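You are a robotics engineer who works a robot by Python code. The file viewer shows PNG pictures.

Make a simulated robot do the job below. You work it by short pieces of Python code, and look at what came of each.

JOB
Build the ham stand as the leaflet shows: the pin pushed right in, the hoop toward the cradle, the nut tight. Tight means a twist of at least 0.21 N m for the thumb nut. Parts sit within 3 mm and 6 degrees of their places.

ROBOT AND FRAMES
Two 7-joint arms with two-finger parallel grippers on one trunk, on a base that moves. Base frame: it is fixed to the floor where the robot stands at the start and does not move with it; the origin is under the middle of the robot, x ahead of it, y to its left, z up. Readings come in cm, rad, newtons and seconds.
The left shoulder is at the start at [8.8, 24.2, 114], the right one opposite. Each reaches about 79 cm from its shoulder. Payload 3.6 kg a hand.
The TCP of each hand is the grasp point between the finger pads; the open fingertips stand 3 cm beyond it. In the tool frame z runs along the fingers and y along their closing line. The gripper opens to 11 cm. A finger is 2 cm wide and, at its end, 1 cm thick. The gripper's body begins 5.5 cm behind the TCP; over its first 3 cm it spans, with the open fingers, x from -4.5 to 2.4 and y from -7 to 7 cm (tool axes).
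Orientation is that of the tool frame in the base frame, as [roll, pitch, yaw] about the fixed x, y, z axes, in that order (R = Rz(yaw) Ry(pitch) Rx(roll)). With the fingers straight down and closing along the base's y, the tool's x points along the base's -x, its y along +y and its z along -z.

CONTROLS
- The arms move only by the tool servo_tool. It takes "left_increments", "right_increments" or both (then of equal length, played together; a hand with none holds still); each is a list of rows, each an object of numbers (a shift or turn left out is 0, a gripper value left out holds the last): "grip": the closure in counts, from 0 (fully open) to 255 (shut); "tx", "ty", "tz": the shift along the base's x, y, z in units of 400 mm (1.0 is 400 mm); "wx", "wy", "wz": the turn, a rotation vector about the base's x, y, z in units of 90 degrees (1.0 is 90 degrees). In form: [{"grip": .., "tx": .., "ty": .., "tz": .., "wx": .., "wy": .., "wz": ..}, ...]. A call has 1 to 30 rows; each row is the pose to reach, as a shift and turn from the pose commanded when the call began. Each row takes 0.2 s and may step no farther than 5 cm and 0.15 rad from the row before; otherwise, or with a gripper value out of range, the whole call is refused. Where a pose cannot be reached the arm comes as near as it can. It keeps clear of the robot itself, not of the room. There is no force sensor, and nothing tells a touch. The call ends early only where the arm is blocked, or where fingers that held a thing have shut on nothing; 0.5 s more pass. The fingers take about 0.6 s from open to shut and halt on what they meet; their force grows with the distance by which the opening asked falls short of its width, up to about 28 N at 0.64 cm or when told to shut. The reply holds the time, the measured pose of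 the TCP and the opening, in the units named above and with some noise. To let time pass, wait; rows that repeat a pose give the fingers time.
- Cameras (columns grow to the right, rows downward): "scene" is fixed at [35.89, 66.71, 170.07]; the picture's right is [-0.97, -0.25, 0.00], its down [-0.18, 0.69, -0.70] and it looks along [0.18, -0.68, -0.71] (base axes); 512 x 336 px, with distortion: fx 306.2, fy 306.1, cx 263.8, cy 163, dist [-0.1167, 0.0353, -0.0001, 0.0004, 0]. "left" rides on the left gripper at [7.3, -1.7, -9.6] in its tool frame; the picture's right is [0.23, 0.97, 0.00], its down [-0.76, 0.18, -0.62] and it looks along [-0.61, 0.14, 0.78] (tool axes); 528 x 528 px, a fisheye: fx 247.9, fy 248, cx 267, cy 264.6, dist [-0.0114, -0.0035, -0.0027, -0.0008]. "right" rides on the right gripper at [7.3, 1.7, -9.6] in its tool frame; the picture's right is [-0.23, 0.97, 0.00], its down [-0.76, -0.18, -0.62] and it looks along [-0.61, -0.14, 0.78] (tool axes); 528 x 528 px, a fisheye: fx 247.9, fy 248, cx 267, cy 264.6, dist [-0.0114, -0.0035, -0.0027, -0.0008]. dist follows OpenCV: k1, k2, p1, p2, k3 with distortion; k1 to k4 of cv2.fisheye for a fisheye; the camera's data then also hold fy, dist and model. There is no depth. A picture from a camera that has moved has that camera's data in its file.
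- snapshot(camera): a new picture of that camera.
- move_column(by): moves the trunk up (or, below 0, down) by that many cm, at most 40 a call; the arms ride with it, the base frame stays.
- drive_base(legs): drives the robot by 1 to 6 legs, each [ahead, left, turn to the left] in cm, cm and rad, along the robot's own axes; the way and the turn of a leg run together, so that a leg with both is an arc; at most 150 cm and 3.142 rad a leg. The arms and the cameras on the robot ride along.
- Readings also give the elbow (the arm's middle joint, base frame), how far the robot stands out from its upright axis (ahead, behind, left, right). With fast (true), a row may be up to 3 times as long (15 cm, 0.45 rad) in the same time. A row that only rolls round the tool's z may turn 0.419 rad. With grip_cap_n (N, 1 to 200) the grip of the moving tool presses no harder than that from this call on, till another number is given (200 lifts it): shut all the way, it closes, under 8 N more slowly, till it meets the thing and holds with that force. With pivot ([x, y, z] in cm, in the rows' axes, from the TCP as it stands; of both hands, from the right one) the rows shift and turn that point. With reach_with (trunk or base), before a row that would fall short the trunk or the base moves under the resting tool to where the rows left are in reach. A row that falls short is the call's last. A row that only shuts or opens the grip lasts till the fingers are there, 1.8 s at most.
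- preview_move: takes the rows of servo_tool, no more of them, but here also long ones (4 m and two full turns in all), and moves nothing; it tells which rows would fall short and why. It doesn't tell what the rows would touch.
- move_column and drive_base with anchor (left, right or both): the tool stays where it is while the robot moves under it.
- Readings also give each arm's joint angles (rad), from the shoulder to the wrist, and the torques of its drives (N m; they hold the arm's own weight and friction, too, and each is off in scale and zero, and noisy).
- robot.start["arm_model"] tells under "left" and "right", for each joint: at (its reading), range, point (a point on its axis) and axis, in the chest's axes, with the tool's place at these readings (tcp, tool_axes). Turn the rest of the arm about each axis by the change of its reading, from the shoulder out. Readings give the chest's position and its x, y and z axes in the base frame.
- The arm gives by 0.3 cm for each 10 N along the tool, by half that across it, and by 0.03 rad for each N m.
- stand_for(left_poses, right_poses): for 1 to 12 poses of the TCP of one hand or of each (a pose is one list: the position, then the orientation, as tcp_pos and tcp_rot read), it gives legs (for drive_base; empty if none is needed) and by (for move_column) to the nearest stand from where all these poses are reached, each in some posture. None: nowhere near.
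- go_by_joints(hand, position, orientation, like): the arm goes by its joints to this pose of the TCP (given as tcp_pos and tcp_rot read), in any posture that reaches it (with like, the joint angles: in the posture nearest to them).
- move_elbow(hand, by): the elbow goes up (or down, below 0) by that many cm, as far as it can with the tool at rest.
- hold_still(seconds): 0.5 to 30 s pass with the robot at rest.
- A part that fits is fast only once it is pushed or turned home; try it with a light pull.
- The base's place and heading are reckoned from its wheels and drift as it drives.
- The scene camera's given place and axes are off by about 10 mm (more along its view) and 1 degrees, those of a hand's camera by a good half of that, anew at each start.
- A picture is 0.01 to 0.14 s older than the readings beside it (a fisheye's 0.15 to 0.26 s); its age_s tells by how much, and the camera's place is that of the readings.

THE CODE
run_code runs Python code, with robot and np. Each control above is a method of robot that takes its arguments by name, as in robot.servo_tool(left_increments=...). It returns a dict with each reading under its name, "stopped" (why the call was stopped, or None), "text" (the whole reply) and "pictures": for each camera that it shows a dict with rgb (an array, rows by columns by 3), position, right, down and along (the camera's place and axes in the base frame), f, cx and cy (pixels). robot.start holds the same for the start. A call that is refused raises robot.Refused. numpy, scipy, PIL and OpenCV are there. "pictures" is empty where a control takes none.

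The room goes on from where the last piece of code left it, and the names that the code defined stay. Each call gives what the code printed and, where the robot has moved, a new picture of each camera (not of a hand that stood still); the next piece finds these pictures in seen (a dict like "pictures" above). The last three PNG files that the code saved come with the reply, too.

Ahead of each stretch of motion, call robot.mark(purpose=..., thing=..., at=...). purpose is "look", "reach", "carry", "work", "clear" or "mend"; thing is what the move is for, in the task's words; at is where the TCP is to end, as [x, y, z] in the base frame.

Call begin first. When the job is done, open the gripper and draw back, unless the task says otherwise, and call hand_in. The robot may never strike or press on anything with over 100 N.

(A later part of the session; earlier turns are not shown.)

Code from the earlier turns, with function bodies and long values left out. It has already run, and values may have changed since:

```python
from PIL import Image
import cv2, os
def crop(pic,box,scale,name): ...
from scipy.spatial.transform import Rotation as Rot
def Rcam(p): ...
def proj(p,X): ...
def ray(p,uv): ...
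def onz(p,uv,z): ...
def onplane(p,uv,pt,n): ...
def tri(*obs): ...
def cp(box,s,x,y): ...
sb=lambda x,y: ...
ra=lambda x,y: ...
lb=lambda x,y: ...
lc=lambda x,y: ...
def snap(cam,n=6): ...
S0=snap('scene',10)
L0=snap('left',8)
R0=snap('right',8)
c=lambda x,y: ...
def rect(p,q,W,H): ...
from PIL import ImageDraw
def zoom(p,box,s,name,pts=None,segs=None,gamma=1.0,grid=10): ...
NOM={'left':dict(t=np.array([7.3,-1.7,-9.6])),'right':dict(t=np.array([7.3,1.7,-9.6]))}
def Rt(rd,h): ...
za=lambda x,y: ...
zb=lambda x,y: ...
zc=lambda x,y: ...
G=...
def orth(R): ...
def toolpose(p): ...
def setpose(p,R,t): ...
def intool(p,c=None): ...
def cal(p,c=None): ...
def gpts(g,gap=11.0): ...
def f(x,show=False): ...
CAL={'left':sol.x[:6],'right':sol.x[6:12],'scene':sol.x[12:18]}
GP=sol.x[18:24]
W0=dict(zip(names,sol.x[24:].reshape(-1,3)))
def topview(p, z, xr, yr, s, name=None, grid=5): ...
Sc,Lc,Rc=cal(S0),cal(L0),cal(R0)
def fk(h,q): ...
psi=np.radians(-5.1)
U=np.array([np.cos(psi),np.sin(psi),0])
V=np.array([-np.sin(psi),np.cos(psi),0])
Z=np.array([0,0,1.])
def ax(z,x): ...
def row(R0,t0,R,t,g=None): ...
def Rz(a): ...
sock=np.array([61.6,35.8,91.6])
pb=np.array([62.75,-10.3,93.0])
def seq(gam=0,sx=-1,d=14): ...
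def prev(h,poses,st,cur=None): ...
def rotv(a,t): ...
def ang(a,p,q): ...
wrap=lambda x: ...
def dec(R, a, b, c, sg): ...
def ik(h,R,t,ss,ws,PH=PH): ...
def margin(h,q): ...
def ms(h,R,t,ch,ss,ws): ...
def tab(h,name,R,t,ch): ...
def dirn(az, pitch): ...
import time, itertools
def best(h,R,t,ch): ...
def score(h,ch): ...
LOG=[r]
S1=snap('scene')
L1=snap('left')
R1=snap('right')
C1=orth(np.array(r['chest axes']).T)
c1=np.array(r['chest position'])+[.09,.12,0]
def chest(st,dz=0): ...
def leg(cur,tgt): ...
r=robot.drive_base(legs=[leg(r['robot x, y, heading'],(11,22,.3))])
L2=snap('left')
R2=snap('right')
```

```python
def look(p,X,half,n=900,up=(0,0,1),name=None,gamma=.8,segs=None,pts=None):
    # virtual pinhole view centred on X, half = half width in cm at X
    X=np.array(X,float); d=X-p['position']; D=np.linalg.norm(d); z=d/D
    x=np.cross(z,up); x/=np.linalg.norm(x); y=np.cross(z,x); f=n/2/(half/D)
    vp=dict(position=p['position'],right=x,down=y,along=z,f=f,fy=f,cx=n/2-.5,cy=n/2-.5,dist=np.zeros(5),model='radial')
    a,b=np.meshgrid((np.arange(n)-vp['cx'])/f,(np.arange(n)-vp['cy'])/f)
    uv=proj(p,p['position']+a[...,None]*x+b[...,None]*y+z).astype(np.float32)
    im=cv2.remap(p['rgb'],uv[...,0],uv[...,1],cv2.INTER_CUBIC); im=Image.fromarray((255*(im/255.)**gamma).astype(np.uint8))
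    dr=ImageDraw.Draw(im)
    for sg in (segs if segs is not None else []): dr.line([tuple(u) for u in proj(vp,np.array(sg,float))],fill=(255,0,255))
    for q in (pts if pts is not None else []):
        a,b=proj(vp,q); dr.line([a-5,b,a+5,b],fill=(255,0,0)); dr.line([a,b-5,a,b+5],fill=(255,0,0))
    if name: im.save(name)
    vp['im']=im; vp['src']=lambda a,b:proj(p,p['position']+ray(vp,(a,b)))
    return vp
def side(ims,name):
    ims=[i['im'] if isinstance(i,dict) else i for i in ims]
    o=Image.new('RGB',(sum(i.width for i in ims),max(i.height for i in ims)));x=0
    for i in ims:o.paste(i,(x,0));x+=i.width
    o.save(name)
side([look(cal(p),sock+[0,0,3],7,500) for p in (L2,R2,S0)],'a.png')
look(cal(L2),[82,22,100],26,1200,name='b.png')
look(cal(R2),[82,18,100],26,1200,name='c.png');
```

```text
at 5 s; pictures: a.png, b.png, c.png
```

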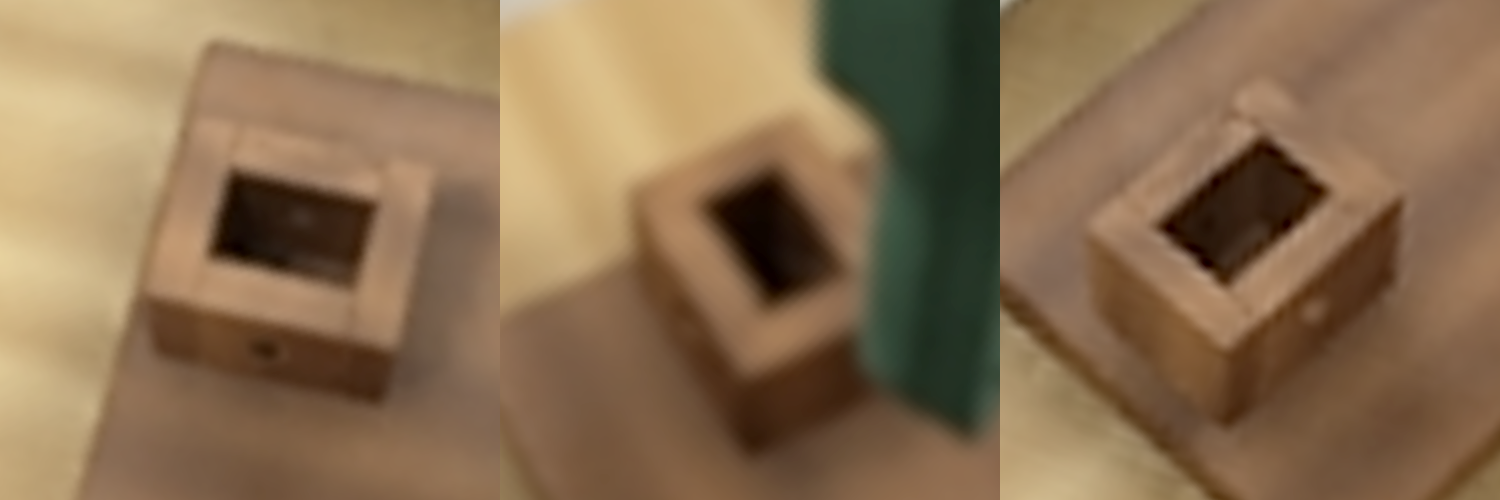

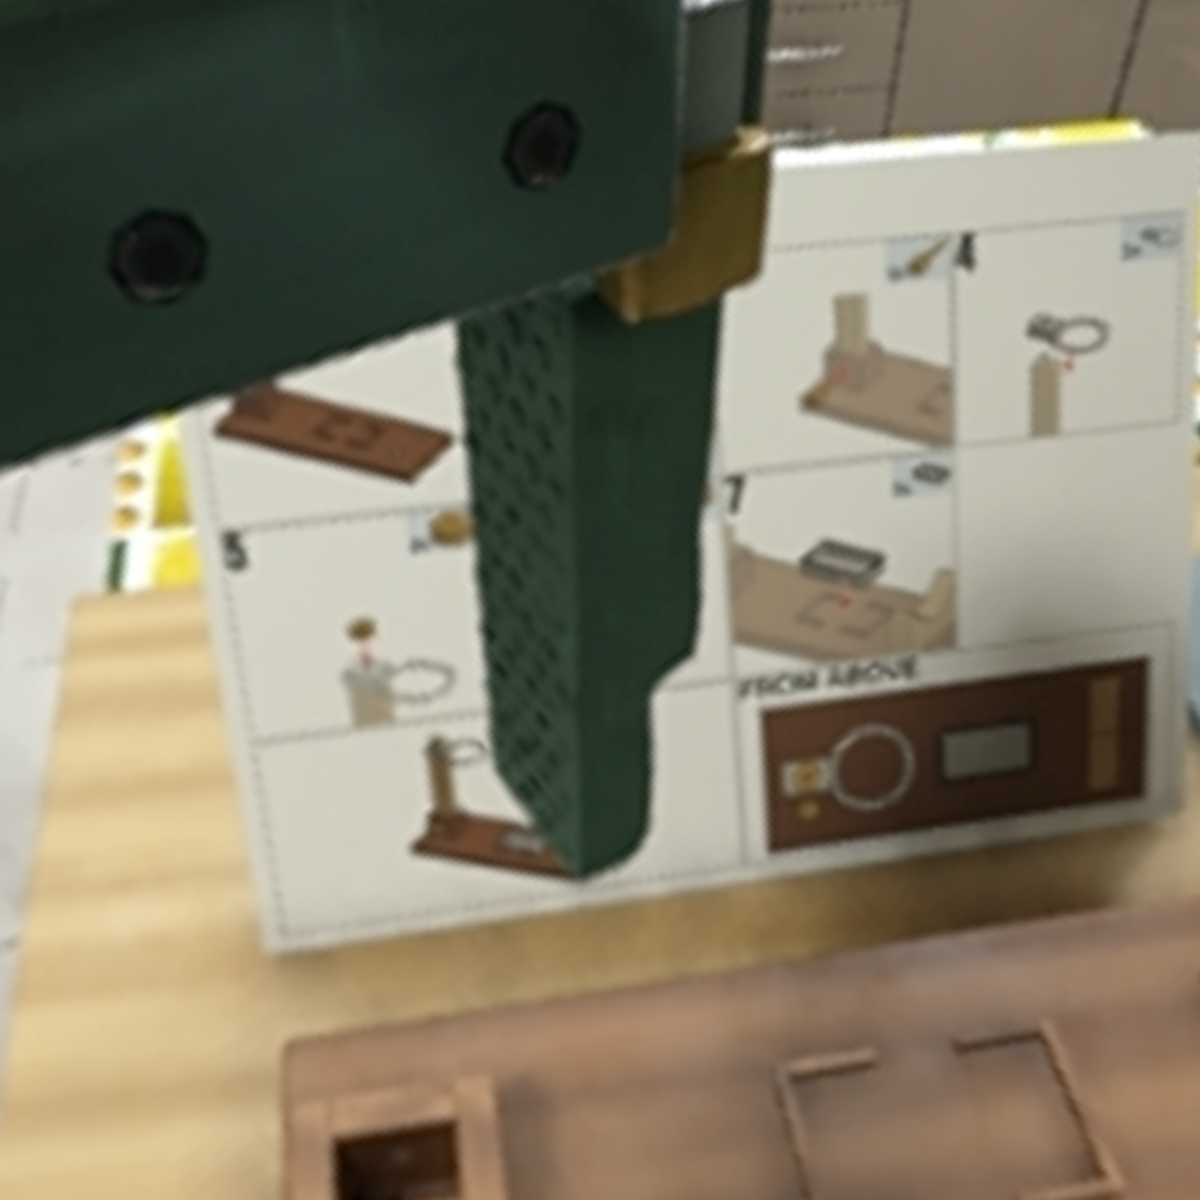

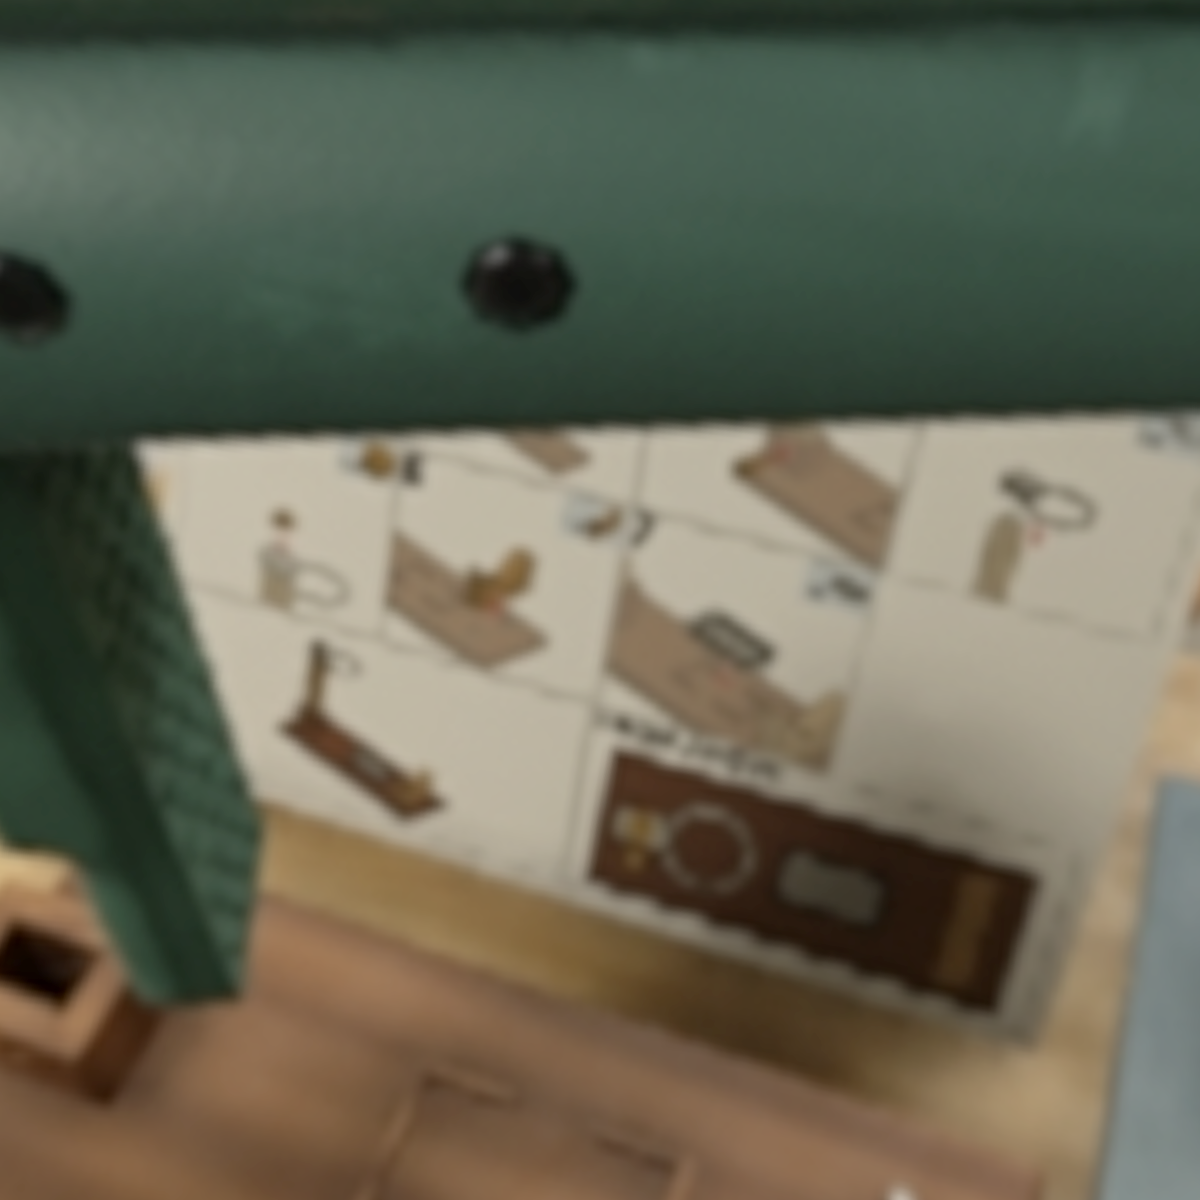

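```python
from scipy.ndimage import map_coordinates, gaussian_filter
from scipy.spatial import cKDTree
class Par(dict):
    rec=None
    def __getitem__(s,k):
        if s.rec is not None: s.rec.add(k)
        return dict.__getitem__(s,k)
PP=Par(); PR={}
def addp(k,v,sd):
    v=np.array(v,float).ravel(); PP[k]=v.copy(); PR[k]=(v.copy(),np.broadcast_to(np.array(sd,float),v.shape).copy())
def rv(w): return cv2.Rodrigues(np.asarray(w,float))[0]
def vr(R): return Rot.from_matrix(R).as_rotvec()
BASE={}
def addpose(k,R,t,sd): BASE[k]=np.array(R); addp(k,np.r_[t,0,0,0],sd)
def gpose(k): x=PP[k]; return rv(x[3:])@BASE[k],x[:3].copy()
def mul(A,B): return A[0]@B[0],A[0]@B[1]+A[1]
def inv(A): return A[0].T,-A[0].T@A[1]
def ap(A,X): return np.asarray(X,float)@A[0].T+A[1]
def ln(a,b,n=12,m=.08):
    s=np.linspace(m,1-m,n)[:,None]; return np.array(a,float)*(1-s)+np.array(b,float)*s
def circ(c,a,b,r,n=32):
    t=np.linspace(0,2*np.pi,n,endpoint=False)[:,None]; return np.array(c,float)+r*(np.cos(t)*np.array(a,float)+np.sin(t)*np.array(b,float))
def rectz(x0,x1,y0,y1,z,nx=12,ny=12): return [ln([x0,y0,z],[x1,y0,z],nx),ln([x0,y1,z],[x1,y1,z],nx),ln([x0,y0,z],[x0,y1,z],ny),ln([x1,y0,z],[x1,y1,z],ny)]
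def verts(x0,x1,y0,y1,z0,z1,n=12,m=.08): return [ln([x,y,z0],[x,y,z1],n,m) for x in (x0,x1) for y in (y0,y1)]
def cylz(x,y,z0,z1,r,cam,n=8):
    d=np.array([cam[0]-x,cam[1]-y]);D=np.linalg.norm(d)+1e-9;a=np.arctan2(d[1],d[0]);b=np.arccos(min(r/D,1))
    return [ln([x+r*np.cos(a+s*b),y+r*np.sin(a+s*b),z0],[x+r*np.cos(a+s*b),y+r*np.sin(a+s*b),z1],n,.12) for s in (1,-1)]
EX,EY,EZ=np.eye(3)
# each shape: -> (edges used, edges only as neighbours, boxes)
def s_board(cam):
    W,Lb,T=PP['board.d']; sx,sy,ox,oy,wx,wy,H,hz,hr=PP['sock.d']
    x0,x1,y0,y1=sx-ox/2,sx+ox/2,sy-oy/2,sy+oy/2; X0,X1,Y0,Y1=x0-wx,x1+wx,y0-wy,y1+wy
    top=rectz(X0,X1,Y0,Y1,H,14,18); vv=verts(X0,X1,Y0,Y1,0,H)
    E=rectz(-W/2,W/2,-Lb/2,Lb/2,0,24,60)+rectz(x0,x1,y0,y1,H,12,16)+top[:3]+vv[:2]+vv[3:]+[circ([X0,sy,hz],EY,EZ,hr,20)]
    N=rectz(-W/2,W/2,-Lb/2,Lb/2,-T,24,60)+top[3:]+rectz(X0,X1,Y0,Y1,0)+vv[2:3]
    B=[([-W/2,-Lb/2,-T],[W/2,Lb/2,0]),([X0,Y0,-.1],[x0,Y1,H]),([x1,Y0,-.1],[X1,Y1,H]),([X0,Y0,-.1],[X1+.5,y0,H]),([X0,y1,-.1],[X1,Y1,H])]
    return E,N,B
def s_post(cam):
    a,b,Lp,hz,hr,sr,sl=PP['post.d']; a/=2;b/=2
    E=verts(-a,a,-b,b,0,Lp,70,.015)+rectz(-a,a,-b,b,0,10,14)+rectz(-a,a,-b,b,Lp,10,14)+[circ([s*a,0,hz],EY,EZ,hr,20) for s in (1,-1)]+cylz(0,0,Lp,Lp+sl,sr,cam)
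    return E,[circ([0,0,Lp+sl],EX,EY,sr,12)],[([-a,-b,0],[a,b,Lp])]
def s_mat(cam):
    a,b=PP['mat.d']/2; return rectz(-a,a,-b,b,0,50,50),[],[]
def s_leaf(cam):
    a,b,x0,x1,y0,y1=PP['leaf.d']; o=rectz(0,a,-b/2,b/2,0,40,50)
    return o[:3]+rectz(x0,x1,y0,y1,0,16,40),[],[([0,-b/2,-.3],[a,b/2,0])]
SH={'board':s_board,'post':s_post,'mat':s_mat,'leaf':s_leaf}
def tool(h,k):
    T=gpose(f'{h}@{k}'); o=TIMES[k].get('odo')
    return mul(gpose(o),T) if o else T
def opose(o,k):
    s=TIMES[k]['obj'][o]
    if isinstance(s,str): return gpose(s)
    return mul(tool(s[0],k) if s[0] in ('left','right') else opose(s[0],k),gpose(s[1]))
def campose(cam,k):
    if cam=='scene': return gpose('scene')
    return mul(tool(cam,k),gpose('he.'+cam))
def cam_(cam,k): return setpose(TIMES[k]['pic'][cam],*campose(cam,k))
TIMES={}; BLK={}; MEAS={}
def addtime(k,rd,pics,obj,odo=None):
    TIMES[k]=dict(rd=rd,pic=pics,obj=dict(obj),odo=odo)
    for h in ('left','right'):
        R,t=Rt(rd,h); s=1
        if h in pics:
            R2_,t2=toolpose(pics[h]); t=(t+t2)/2; R=orth(R+R2_); s=.75
        addpose(f'{h}@{k}',R,t,np.array([.11]*3+[.003]*3)*s)
def hits(o,X,lo,hi,eps):
    d=X-o; d[np.abs(d)<1e-9]=1e-9; a=(np.array(lo)+eps-o)/d; b=(np.array(hi)-eps-o)/d
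    t0=np.minimum(a,b).max(1);t1=np.maximum(a,b).min(1); return (t0<t1)&(t0<1)&(t1>0)
def gboxes(g,own):
    g=g/2; B=[([-1,g,0],[1,g+1.1,3]),([-1,-g-1.1,0],[1,-g,3]),([-1.1,g,-5.5],[1.1,g+1.9,.7]),([-1.1,-g-1.9,-5.5],[1.1,-g,.7]),([-4.5,-7,-12],[2.4,7,-5.45])]
    if not own: B+=[([-6,-7,-30],[10,7,-7.5])]
    return B
def visible(k,cam,X):
    o=campose(cam,k)[1]; vis=np.ones(len(X),bool)
    for ob in TIMES[k]['obj']:
        Ti=inv(opose(ob,k)); oc=ap(Ti,o); Xl=ap(Ti,X)
        for lo,hi in SH[ob](oc)[2]: vis&=~hits(oc,Xl,lo,hi,.02)
    for h in ('left','right'):
        Ti=inv(tool(h,k)); oc=ap(Ti,o); Xl=ap(Ti,X)
        for lo,hi in gboxes(TIMES[k]['rd'][h+'_finger_gap'],h==cam): vis&=~hits(oc,Xl,lo,hi,-.1)
    return vis
def ledges(ob,k,cam):
    T=opose(ob,k); E,N,B=SH[ob](ap(inv(T),campose(cam,k)[1])); return T,E,N
def detect(k,cam,rad=2.5,objs=None,thr=4,sep=3.0):
    p=cam_(cam,k); im=p['rgb'].astype(float); H,W=im.shape[:2]
    im=255*(im/255)**2.2; allp=[];eid=[];items=[]
    for ob in TIMES[k]['obj']:
        T,E,N=ledges(ob,k,cam); off=0
        for j,e in enumerate(E+N):
            X=ap(T,e); vis=visible(k,cam,X); uv=proj(p,X)
            d=(X-p['position']); vis&=(d@p['along'])/np.linalg.norm(d,axis=1)>.45
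            vis&=(uv[:,0]>6)&(uv[:,0]<W-7)&(uv[:,1]>6)&(uv[:,1]<H-7)
            if cam!='scene': vis&=np.hypot(uv[:,0]-267,uv[:,1]-264.6)<262
            s=np.linspace(0,len(e)-1,len(e)*6); ok=vis[np.round(s).astype(int)]
            allp.append(np.stack([np.interp(s,np.arange(len(e)),uv[:,i]) for i in (0,1)],1)[ok]); eid+=[len(items)]*ok.sum()
            items.append((ob,j,off,uv,vis,j<len(E))); off+=len(e)
    allp=np.concatenate(allp); eid=np.array(eid); out={}
    if len(allp)==0: return
    tree=cKDTree(allp); ex=TIMES[k].get('skip',{}).get(cam,())
    for n,(ob,j,off,uv,vis,use) in enumerate(items):
        if not use or not vis.any() or (objs and ob not in objs) or ob in ex or (ob,j) in ex: continue
        if np.ptp(uv,axis=0).max()<4: continue
        tg=np.gradient(uv,axis=0); tg/=np.linalg.norm(tg,axis=1)[:,None]+1e-9; nn=np.stack([-tg[:,1],tg[:,0]],1); last=None; got=[]
        for i in np.where(vis)[0]:
            if last is not None and np.linalg.norm(uv[i]-last)<1.5: continue
            nb=[q for q in tree.query_ball_point(uv[i],sep) if eid[q]!=n and abs((allp[q]-uv[i])@tg[i])<1.3]
            if nb: continue
            s=np.arange(-rad-.75,rad+.76,.25); xy=uv[i]+s[:,None]*nn[i]
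            pr=np.mean([np.stack([map_coordinates(im[...,c],[xy[:,1]+w*tg[i,1],xy[:,0]+w*tg[i,0]],order=1) for c in range(3)],1) for w in (-.7,0,.7)],0)
            g=np.linalg.norm(pr[6:]-pr[:-6],axis=1); ss=s[3:-3]; gg=np.linalg.norm(255*((pr[6:]/255)**.4545-(pr[:-6]/255)**.4545),axis=1)
            m=np.argmax(g*np.exp(-ss**2/(2*(1.2*rad)**2)))
            while 0<m<len(g)-1 and max(g[m-1],g[m+1])>g[m]: m+=1 if g[m+1]>g[m-1] else -1
            if m==0 or m==len(g)-1 or gg[m]<thr*1.5: continue
            lo=m;hi=m
            while lo>0 and g[lo-1]>.7*g[m] and g[lo-1]<=g[lo]+1e-9: lo-=1
            while hi<len(g)-1 and g[hi+1]>.7*g[m] and g[hi+1]<=g[hi]+1e-9: hi+=1
            w=g[lo:hi+1]-.7*g[m]; d=(w*ss[lo:hi+1]).sum()/w.sum()
            got.append((off+i,*(uv[i]+d*nn[i]),*nn[i],min(1,gg[m]/25),j)); last=uv[i]
        if len(got)>=2:
            got=np.array(got); got[:,5]/=0.3*np.sqrt(max(1,len(got)/4)); out.setdefault(ob,[]).append(got)
    for ob in TIMES[k]['obj']:
        if objs and ob not in objs: continue
        BLK.pop((k,cam,ob),None); MEAS.pop((k,cam,ob),None)
        if ob in out:
            M=np.concatenate(out[ob]); MEAS[(k,cam,ob)]=M
            def fn(M=M,ob=ob):
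                p=cam_(cam,k); T,E,N=ledges(ob,k,cam); X=ap(T,np.concatenate(E)[M[:,0].astype(int)])
                return ((proj(p,X)-M[:,1:3])*M[:,3:5]).sum(1),M[:,5],0.5
            BLK[(k,cam,ob)]=fn
def solve(it=3,free=None):
    global COV,IDX
    keys=[k for k in PP if free is None or k in free]; IDX={};n=0
    for k in keys: IDX[k]=np.arange(n,n+len(PP[k]));n+=len(PP[k])
    for _ in range(it):
        A=np.zeros((n,n));b=np.zeros(n)
        for k in keys: i=IDX[k];A[i,i]+=1/PR[k][1]**2;b[i]-=(PP[k]-PR[k][0])/PR[k][1]**2
        for fn in BLK.values():
            PP.rec=set(); r,w,c=fn(); ks=[k for k in PP.rec if k in IDX]; PP.rec=None
            if not ks: continue
            J=[];ii=[]
            for k in ks:
                v=PP[k]
                for j in range(len(v)):
                    if PR[k][1][j]<2e-5: continue
                    v[j]+=1e-5; J.append((fn()[0]-r)/1e-5); v[j]-=1e-5; ii.append(IDX[k][j])
            if not J: continue
            w=w/np.sqrt(1+(r/c)**2); J=np.array(J).T*w[:,None]; A[np.ix_(ii,ii)]+=J.T@J; b[ii]-=J.T@(r*w)
        dx=np.linalg.solve(A,b)
        for k in keys: PP[k]+=dx[IDX[k]]
    COV=np.linalg.inv(A)
def show(*ks):
    for k in ks: print(k,PP[k].round(4 if k in BASE else 3),'+-',np.sqrt(np.diag(COV))[IDX[k]] if k in IDX else '')
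def overlay(k,cam,X,half,n=700,up=(0,0,1),name=None,gamma=.8,meas=True):
    p=cam_(cam,k); vp=look(p,X,half,n,up=up,gamma=gamma); dr=ImageDraw.Draw(vp['im'])
    for ob in TIMES[k]['obj']:
        T,E,N=ledges(ob,k,cam)
        for e in E+N:
            Xw=ap(T,e); ok=visible(k,cam,Xw)&((Xw-p['position'])@vp['along']>1)
            for a,b in proj(vp,Xw[ok]):
                if 0<a<n and 0<b<n: dr.ellipse([a-1,b-1,a+1,b+1],fill=(255,0,255))
        if meas and (k,cam,ob) in MEAS:
            for m in MEAS[(k,cam,ob)]:
                rr=ray(p,m[1:3])
                if rr@vp['along']>.1:
                    a,b=proj(vp,p['position']+rr); dr.ellipse([a-1,b-1,a+1,b+1],fill=(0,255,0))
    if name: vp['im'].save(name)
    return vp
def addpt(k,cam,ob,fl,uv,sd=.4,tag=''):
    uv=np.array(uv,float)
    BLK[(k,cam,ob,'pt',tag)]=lambda:((proj(cam_(cam,k),ap(opose(ob,k),fl()))-uv).ravel(),np.full(uv.size,1/sd),4*sd)
for h in ('left','right'):
    addpose('he.'+h,NOM[h]['R'],NOM[h]['t'],[.6]*3+[.011]*3); PP['he.'+h]+=CAL[h]
    def fn(h=h):
        gp=gpts(PP['grip']); q=setpose(L0,*gpose('he.'+h))
        return np.concatenate([proj(q,gp[k])-uv for k,uv in G[h].items()]),np.repeat([1/.6 if k[0]=='t' else 1/.3 for k in G[h]],2),3
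    BLK[('grip',h)]=fn
addp('grip',np.r_[GP[0],3,GP[2:]],[.2,.04,.3,.5,.5,.5])
addpose('scene',Rcam(S0),S0['position'],[1.2]*3+[.02]*3); PP['scene']+=CAL['scene']
FLAT=[3,3,3,1e-5,1e-5,.05]; RW=Rz(psi)
addpose('odoA',np.eye(3),[0,0,0],[1,1,1e-5,1e-5,1e-5,.02])
addp('board.d',[16,42,1.8],[1,1,.3]); bc=np.array([52.14,19.76,91.5])+8*U
addpose('board0',RW,bc,FLAT); print(RW.T@(sock-bc))
addp('sock.d',[0,16.3,2.8,4.2,1.3,1.4,5,3,.45],[1,1,.3,.3,.3,.3,.5,.5,.1])
addp('post.d',[2.6,4,23.1,2.8,.45,.3,1.8],[.3,.3,.5,.3,.1,.1,.3]); addpose('post0',ax(-V,-Z),pb,FLAT)
addp('mat.d',[43,46],2); addpose('mat',RW,np.array([42.7,-2.94,90.1])+21.5*U-23*V,FLAT)
lfb=np.array([73.6,18.8,89.8]); a=onplane(Sc,c(52,662),lfb+21.2*V,V)-lfb-21.2*V; print(a,np.linalg.norm(a))
Rl=ax(np.cross(a,V),a); Tl=(Rl,lfb)
qs=np.array([ap(inv(Tl),onplane(Sc,c(*q),lfb,Rl[:,2])) for q in [(694,637),(857,416),(921,496),(771,730)]]); print(qs)
addp('leaf.d',[np.linalg.norm(a),42.4,qs[2:,0].mean(),qs[:2,0].mean(),qs[1:3,1].mean(),qs[[0,3],1].mean()],[.01,1,1,1,1,1]); addpose('leaf',Rl,lfb,[2]*3+[.05]*3)
OBJ={'board':'board0','post':'post0','mat':'mat','leaf':'leaf'}
addtime(0,robot.start,dict(left=L0,right=R0),OBJ,'odoA'); addtime(1,LOG[0],dict(left=L1,right=R1,scene=S1),OBJ,'odoA'); addtime(2,LOG[1],dict(left=L2,right=R2),OBJ)
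overlay(1,'scene',[62,5,92],45,1100,name='a.png');overlay(2,'right',[62,0,92],70,1200,name='b.png');overlay(2,'left',[62,25,92],25,1000,name='c.png');
```

```text
[-0.003 16.817  0.1  ]
[15.045 -1.343 26.733] 30.70474960166246
[[  8.115  -1.482   0.   ]
 [  7.809 -19.502   0.   ]
 [  1.142 -19.7     0.   ]
 [  1.06   -1.197  -0.   ]]
at 5 s; pictures: a.png, b.png, c.png
```

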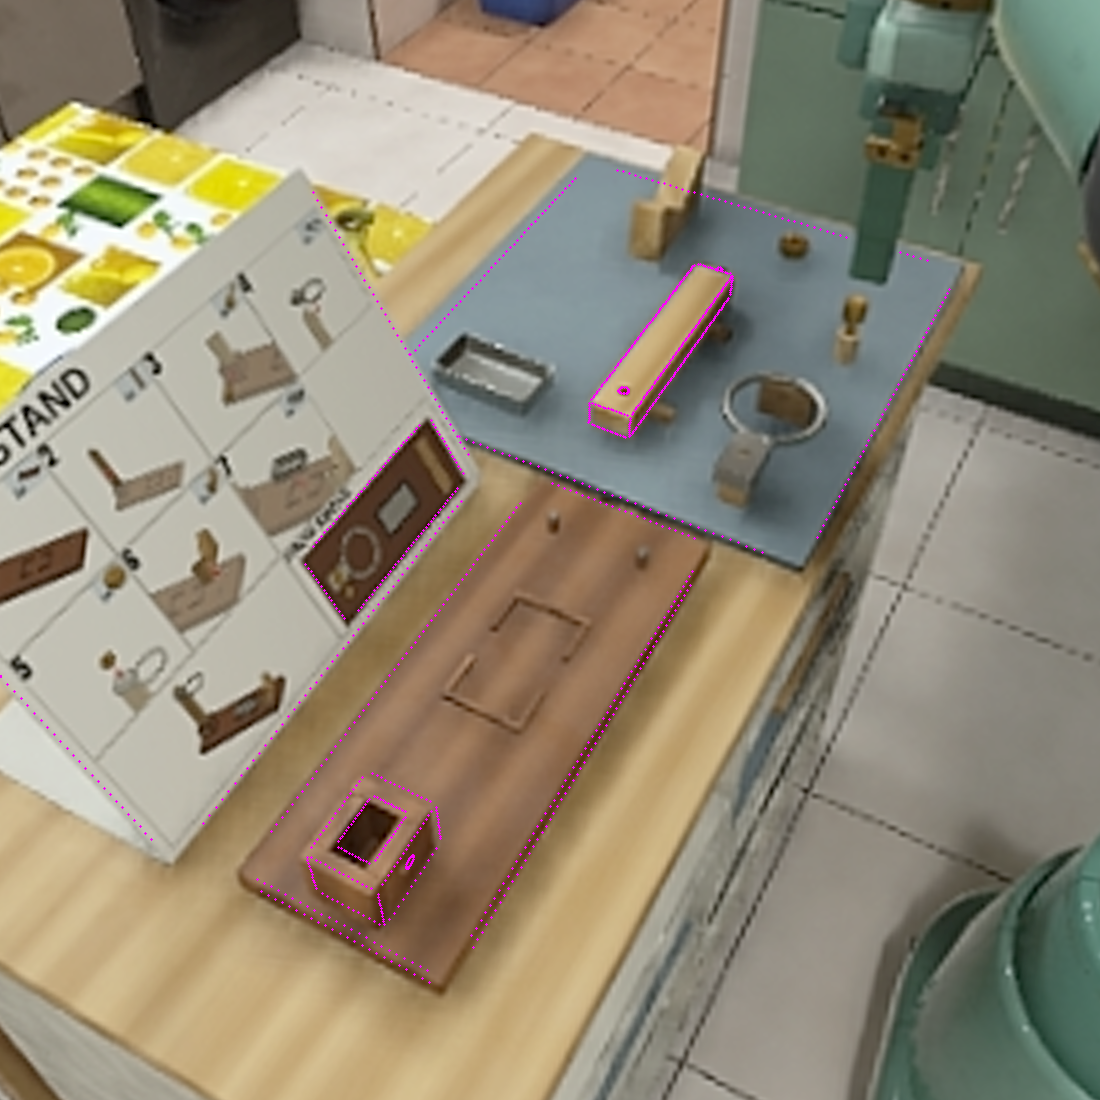

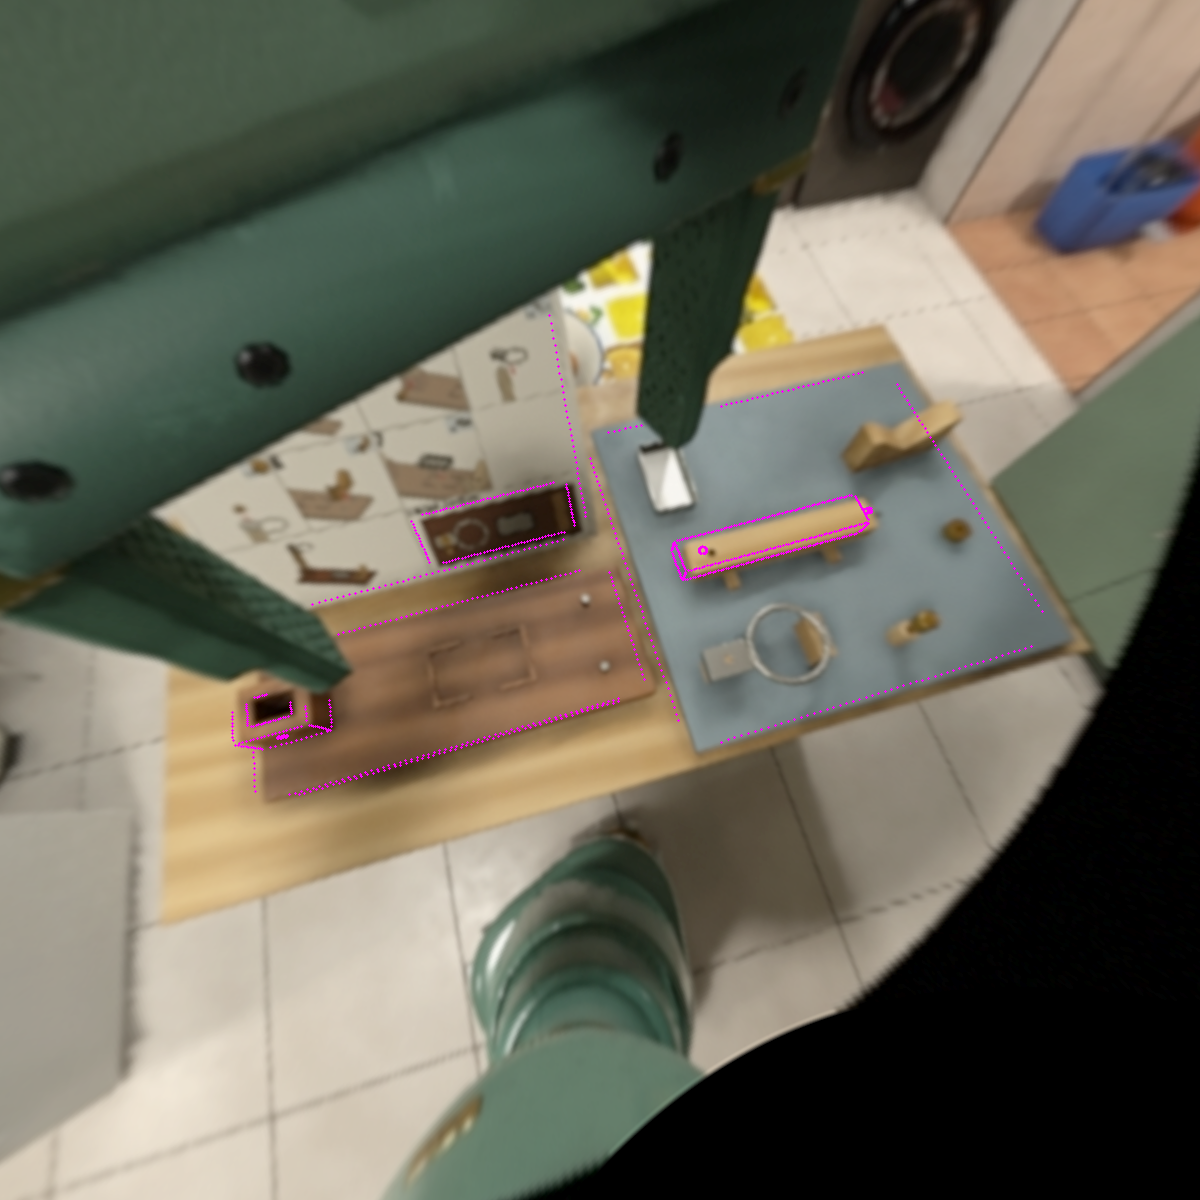

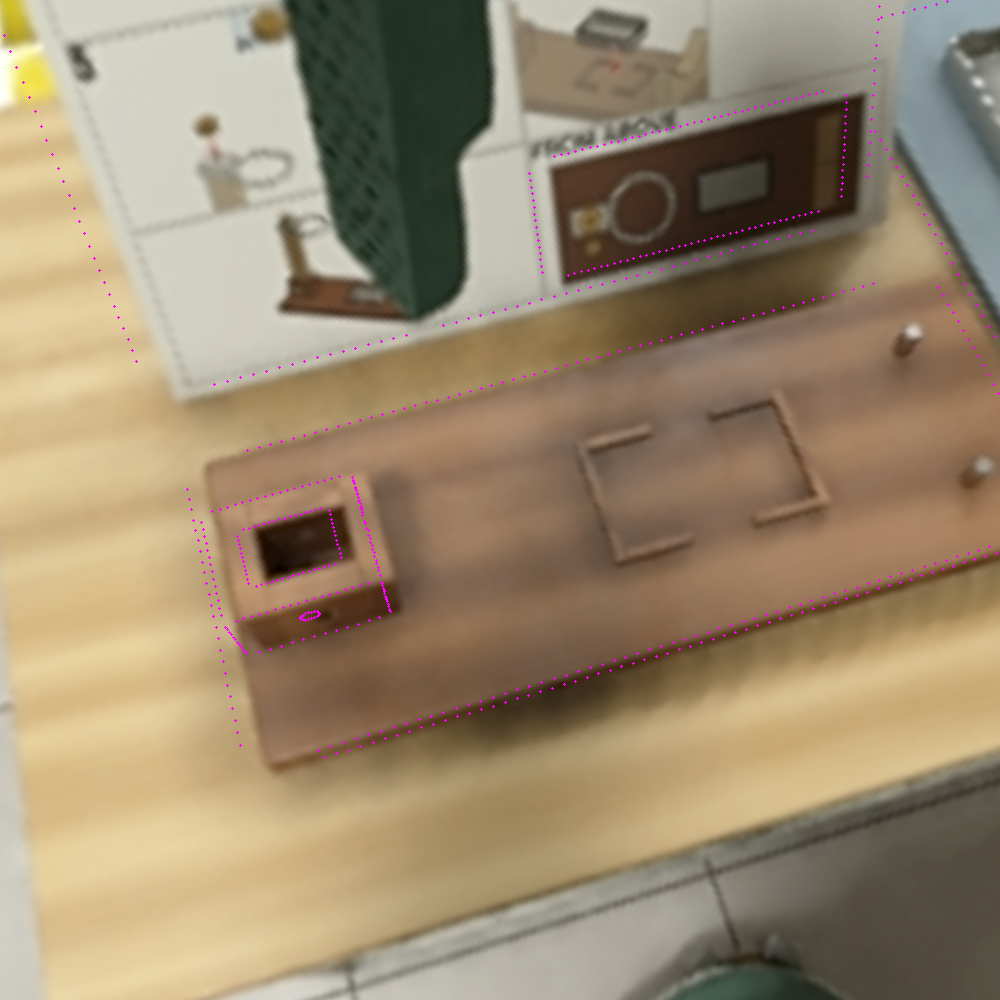

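```python
for k in ('odoA','scene','board0','post0','mat','leaf'): PP[k][1]-=0.9
PP['mat.d'][:]=[43.3,47.3]; PP['mat'][:3]+=.15*U-.65*V; PP['leaf.d'][1]=42.0; PP['sock.d'][0]=.1
def s_leaf(cam):
    a,b,x0,x1,y0,y1=PP['leaf.d']; return rectz(x0,x1,y0,y1,0,16,40),[],[([0,-b/2,-.3],[a,b/2,0])]
SH['leaf']=s_leaf
def s_hoop(cam): # origin: top of cap at the hole
    a,b,h,ry,rz,R_,rr,hr=PP['hoop.d']; a/=2;b/=2
    t=np.linspace(.25,2*np.pi-.25,60)+np.pi/2; cc=np.stack([R_*np.cos(t),ry+R_*np.sin(t),rz+0*t],1); tg=np.stack([-np.sin(t),np.cos(t),0*t],1)
    n=np.cross(tg,cam-cc); n/=np.linalg.norm(n,axis=1)[:,None]
    E=rectz(-a,a,-b,b,0,12,16)+rectz(-a,a,-b,b,-h,12,16)+verts(-a,a,-b,b,-h,0,8)+[circ([0,0,0],EX,EY,hr,20),cc+rr*n,cc-rr*n]
    return E,[],[([-a,-b,-h],[a,b,0])]
def s_pin(cam): # origin: top of head, z toward the tip
    r,h,sr,sl=PP['pin.d']; q=r*.72
    return [circ([0,0,0],EX,EY,r),circ([0,0,h],EX,EY,r)]+cylz(0,0,0,h,r,cam,12)+cylz(0,0,h,h+sl,sr,cam,24),[circ([0,0,h+sl],EX,EY,sr,12)],cylboxes(r,0,h)
def cylboxes(r,z0,z1): return [([-r*np.cos(a),-r*np.sin(a),z0],[r*np.cos(a),r*np.sin(a),z1]) for a in np.radians([12,28,45,62,78])]
def s_nut(cam): # origin: top centre
    r,h,hr=PP['nut.d']
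    return [circ([0,0,0],EX,EY,r),circ([0,0,-h],EX,EY,r),circ([0,0,0],EX,EY,hr,16)]+cylz(0,0,-h,0,r,cam),[],cylboxes(r,-h,0)
def s_cradle(cam): # origin: bottom centre, y along
    a,b,h,hv,fl=PP['cradle.d'];a/=2;b/=2; E=[]
    for x in (-a,a): E+=[ln([x,-b,0],[x,b,0],30),ln([x,-b,0],[x,-b,h],18),ln([x,b,0],[x,b,h],18),ln([x,0,hv],[x,-b+fl,h],18),ln([x,0,hv],[x,b-fl,h],18)]
    E+=[ln([-a,y,z],[a,y,z],10) for y,z in ((-b,0),(b,0),(-b,h),(b,h),(0,hv))]
    B=[([-a,-b,0],[a,b,hv])]
    for s in np.linspace(.1,.95,10): B+=[([-a,s*(b-fl),0],[a,b,hv+s*(h-hv)]),([-a,-b,0],[a,-s*(b-fl),hv+s*(h-hv)])]
    return E,[],B
def s_tray(cam): # origin: bottom centre, x along
    a,b,h=PP['tray.d'];a/=2;b/=2
    return rectz(-a,a,-b,b,h,24,16)+rectz(-a,a,-b,b,0,24,16)+verts(-a,a,-b,b,0,h,6),[],[([-a,-b,0],[a,b,h])]
def s_holder(cam):
    r,h=PP['holder.d']; return cylz(0,0,-h,0,r,cam),[circ([0,0,0],EX,EY,r)],cylboxes(r,-h-1,0)
SH.update(hoop=s_hoop,pin=s_pin,nut=s_nut,cradle=s_cradle,tray=s_tray,holder=s_holder)
def allviews(rad,objs=None,ks=None):
    for k in (TIMES if ks is None else ks):
        for cam in TIMES[k]['pic']: detect(k,cam,rad,objs)
t0=time.time()
for rad in (3,2,1.5): allviews(rad); solve(3)
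print(time.time()-t0)
show('he.left','he.right','odoA','scene','board0','board.d','sock.d','post0','post.d','mat','mat.d','grip')
O=gpose('odoA')
addp('hoop.d',[3.6,5,1.5,-6.5,-.3,4.2,.3,.35],[.3,.3,.4,.4,.3,.3,.05,.05]); addpose('hoop0',RW,ap(O,W0['hoophole']),FLAT)
addp('pin.d',[1,2.4,.35,4.5],[.15,.3,.1,.6]); addpose('pin0',ax(-Z,U),ap(O,W0['pintop']),[1,1,1,.02,.02,1e-5])
addp('holder.d',[.9,3],[.1,.3]); addpose('holder',RW,ap(O,W0['pintop'])-[0,0,4],[1,1,.3,1e-5,1e-5,1e-5])
addp('nut.d',[1.4,1.5,.3],[.15,.3,.05]); addpose('nut0',RW,ap(O,W0['nut'])-[0,0,.3],[1,1,1,1e-5,1e-5,1e-5])
addp('cradle.d',[2.7,11.7,6.7,3.2,0],[.3,.4,.4,.5,.2]); cc=ap(O,(W0['cr1']+W0['cr2'])/2); cc[2]=90.1; addpose('cradle0',RW,cc,FLAT)
addp('tray.d',[10,5.8,1.9],.3); addpose('tray0',RW,ap(O,[75.68,-13.77,90.1]),FLAT)
OBJ.update(hoop='hoop0',pin='pin0',nut='nut0',cradle='cradle0',tray='tray0',holder='holder')
for k in TIMES: TIMES[k]['obj']=dict(OBJ)
overlay(1,'scene',[60,-26,92],22,1000,name='a.png');overlay(2,'right',[58,-24,92],25,1000,name='b.png');overlay(2,'left',[62,25,92],25,1000,name='c.png');
```

```text
3.7253031730651855
he.left [ 7.864 -1.205 -9.358 -0.003 -0.     0.004] +- [0.038 0.018 0.055 0.001 0.002 0.002]
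he.right [ 7.019  2.31  -9.803  0.     0.002 -0.004] +- [0.037 0.029 0.054 0.001 0.002 0.002]
odoA [-0.274 -0.393  0.     0.     0.    -0.007] +- [0.114 0.164 0.    0.    0.    0.002]
scene [ 35.285  66.592 169.611   0.019   0.006  -0.005] +- [0.244 0.191 0.347 0.002 0.004 0.002]
board0 [59.443 18.202 91.929  0.     0.    -0.009] +- [0.136 0.087 0.163 0.    0.    0.002]
board.d [15.806 41.779  1.8  ] +- [0.059 0.128 0.3  ]
sock.d [-0.024 16.414  2.805  4.21   1.27   1.277  5.173  3.     0.45 ] +- [0.044 0.053 0.028 0.033 0.022 0.022 0.051 0.5   0.1  ]
post0 [ 61.965 -11.132  93.037   0.      0.     -0.012] +- [0.143 0.122 0.151 0.    0.    0.003]
post.d [ 2.467  3.942 22.916  2.626  0.504  0.3    1.8  ] +- [0.037 0.026 0.068 0.061 0.038 0.1   0.3  ]
mat [ 61.686 -29.279  90.596   0.      0.     -0.011] +- [0.179 0.167 0.157 0.    0.    0.002]
mat.d [43.843 47.06 ] +- [0.141 0.142]
grip [ 0.908  3.     2.246 -6.191  2.469  4.496] +- [0.015 0.04  0.052 0.058 0.023 0.042]
at 5 s; pictures: a.png, b.png, c.png
```

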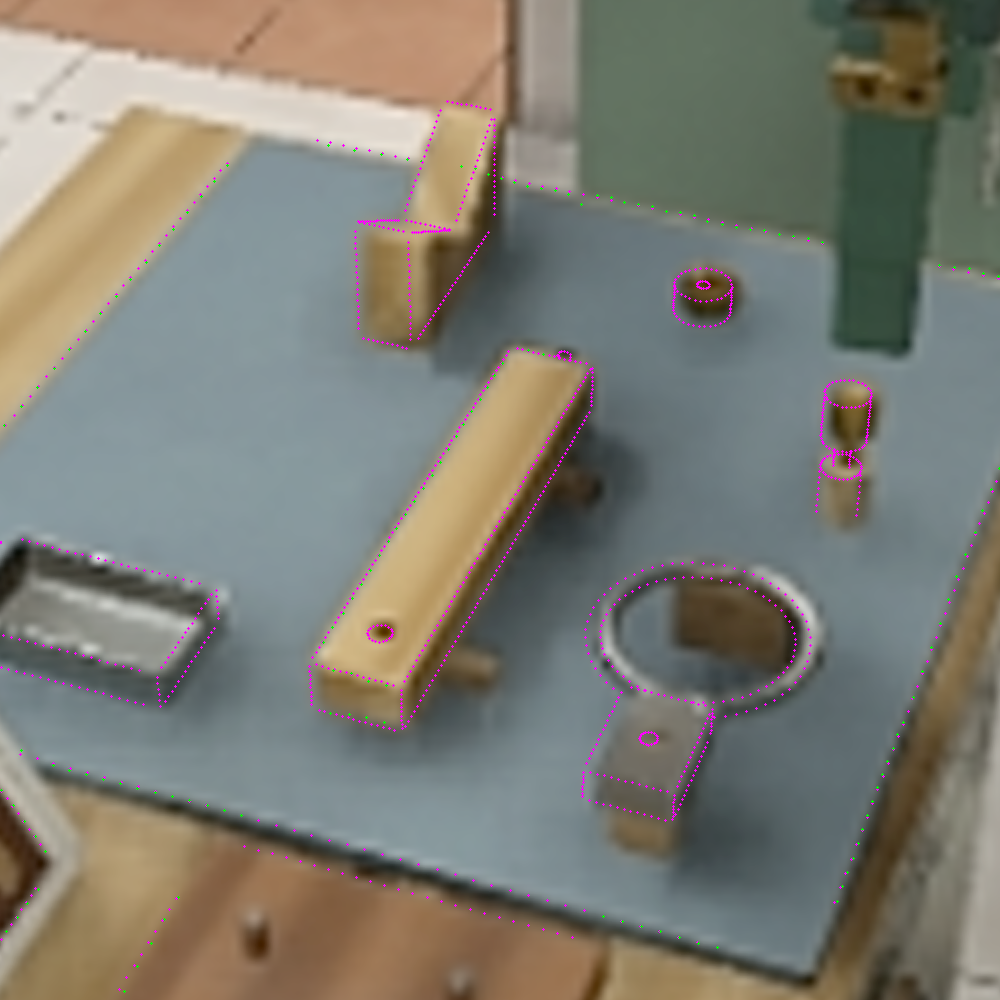

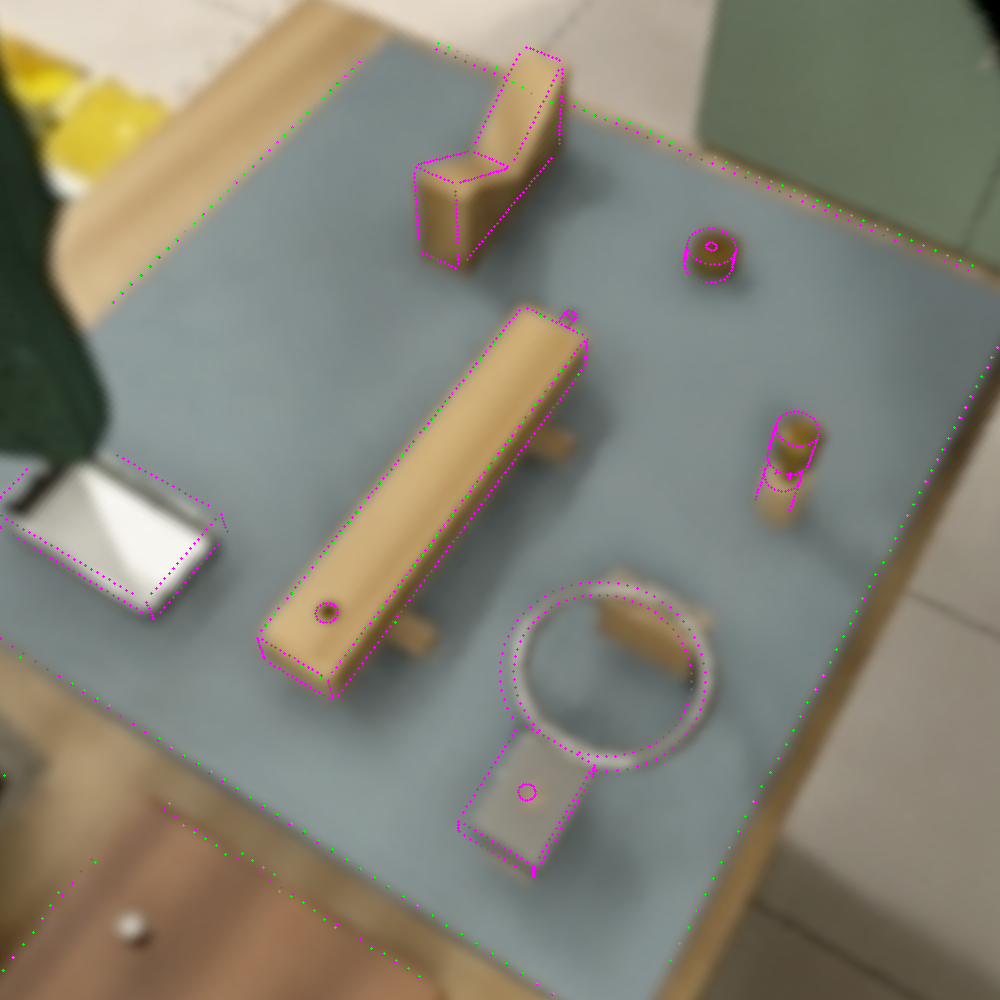

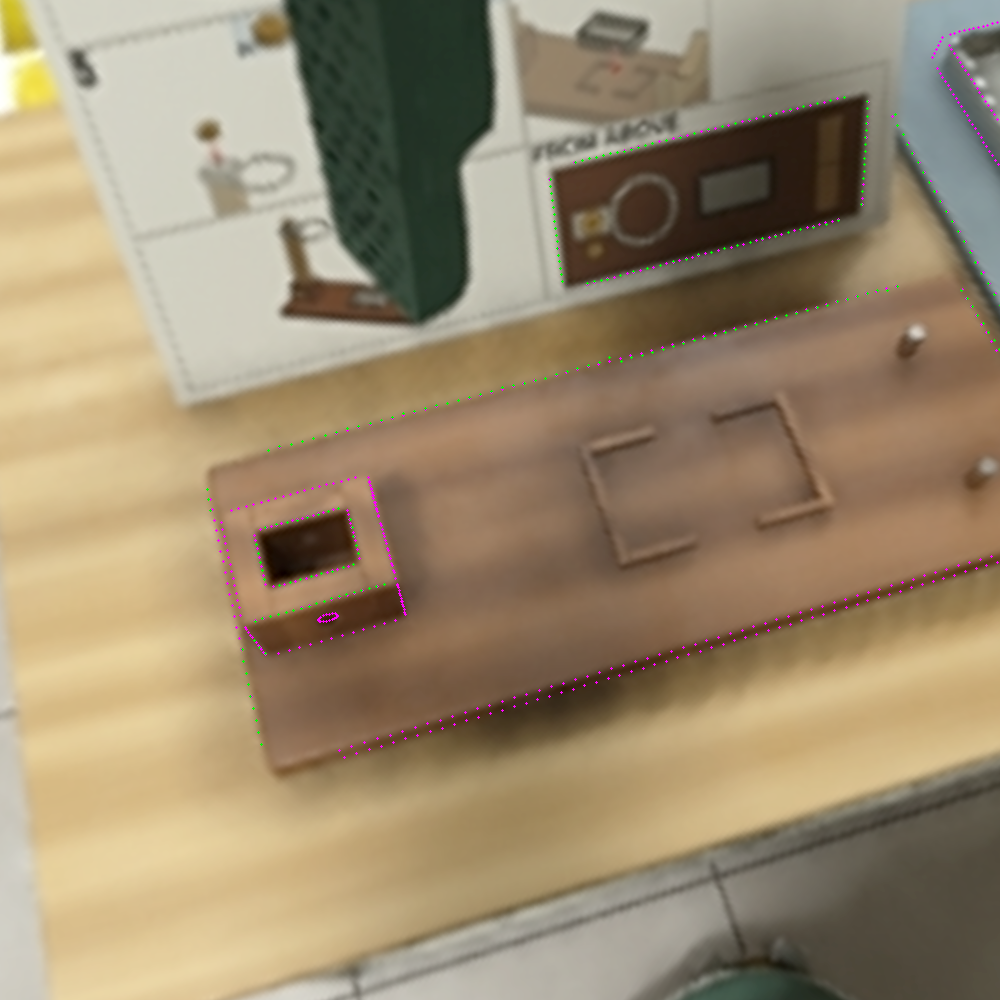

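```python
import inspect
print(R2['rgb'][286:306,290,0],R2['rgb'][290:310,260,0]); print(L2['rgb'][312:330,185,0]); print(L2['rgb'][330:348,260,0])
for k in TIMES: TIMES[k]['skip']={c_:[('mat',0)] for c_ in ('left','right','scene')}
_detect=detect
GAM={'left':2.2,'right':2.2,'scene':2.2}
def detect(k,cam,rad=2.5,objs=None,**kw):
    p=TIMES[k]['pic'][cam]; o=p['rgb']; p['rgb']=255*(o/255.)**(GAM[cam]/2.2)
    try: _detect(k,cam,rad,objs,thr=4*(GAM[cam]/2.2)**.6,**kw)
    finally: p['rgb']=o
for g in (2.2,1.0):
    for c_ in GAM: GAM[c_]=g
    for rad in (2,1.5,1.5): allviews(rad); solve(2)
    print(g,[np.median(np.abs(np.concatenate([BLK[k]()[0] for k in MEAS if k[1]==c_]))).round(3) for c_ in GAM])
    show('board0','board.d','sock.d','post0','post.d','mat')
```

```text
[119 130 155 171 177 177 177 177 177 177 176 177 178 178 171 147 102  53  27  24] [114 118 119 119 119 119 120 119 120 118 117 123 142 164 173 164 130  78  37  24]
[200 201 205 207 206 213 226 240 251 254 254 241 149  49  14  20  20  20]
[191 189 187 184 182 166 118  44  18  20  20  20  20  20  19  19  19  18]
2.2 [np.float64(0.142), np.float64(0.146), np.float64(0.122)]
board0 [59.518 18.115 91.944  0.     0.    -0.009] +- [0.128 0.083 0.15  0.    0.    0.002]
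board.d [15.833 41.8    1.8  ] +- [0.055 0.117 0.3  ]
sock.d [-0.013 16.454  2.807  4.21   1.272  1.273  5.142  3.     0.45 ] +- [0.043 0.049 0.028 0.032 0.021 0.021 0.049 0.5   0.1  ]
post0 [ 62.042 -11.219  93.058   0.      0.     -0.012] +- [0.133 0.111 0.142 0.    0.    0.002]
post.d [ 2.474  3.949 22.934  2.633  0.484  0.3    1.8  ] +- [0.037 0.025 0.064 0.044 0.027 0.1   0.3  ]
mat [ 61.896 -28.727  90.566   0.      0.     -0.011] +- [0.194 0.948 0.146 0.    0.    0.002]
1.0 [np.float64(0.131), np.float64(0.154), np.float64(0.146)]
board0 [59.256 18.131 91.854  0.     0.    -0.009] +- [0.13  0.084 0.153 0.    0.    0.002]
board.d [15.852 41.793  1.8  ] +- [0.058 0.119 0.3  ]
sock.d [ 0.027 16.448  2.579  4.053  1.409  1.344  5.131  3.     0.45 ] +- [0.044 0.05  0.029 0.034 0.022 0.022 0.05  0.5   0.1  ]
post0 [ 61.823 -11.16   92.964   0.      0.     -0.01 ] +- [0.134 0.113 0.145 0.    0.    0.002]
post.d [ 2.463  4.046 22.975  2.668  0.425  0.3    1.8  ] +- [0.036 0.026 0.064 0.062 0.037 0.1   0.3  ]
mat [ 61.59  -28.676  90.449   0.      0.     -0.009] +- [0.194 0.949 0.152 0.    0.    0.002]
at 5 s; pictures: none, as the robot has not moved
```

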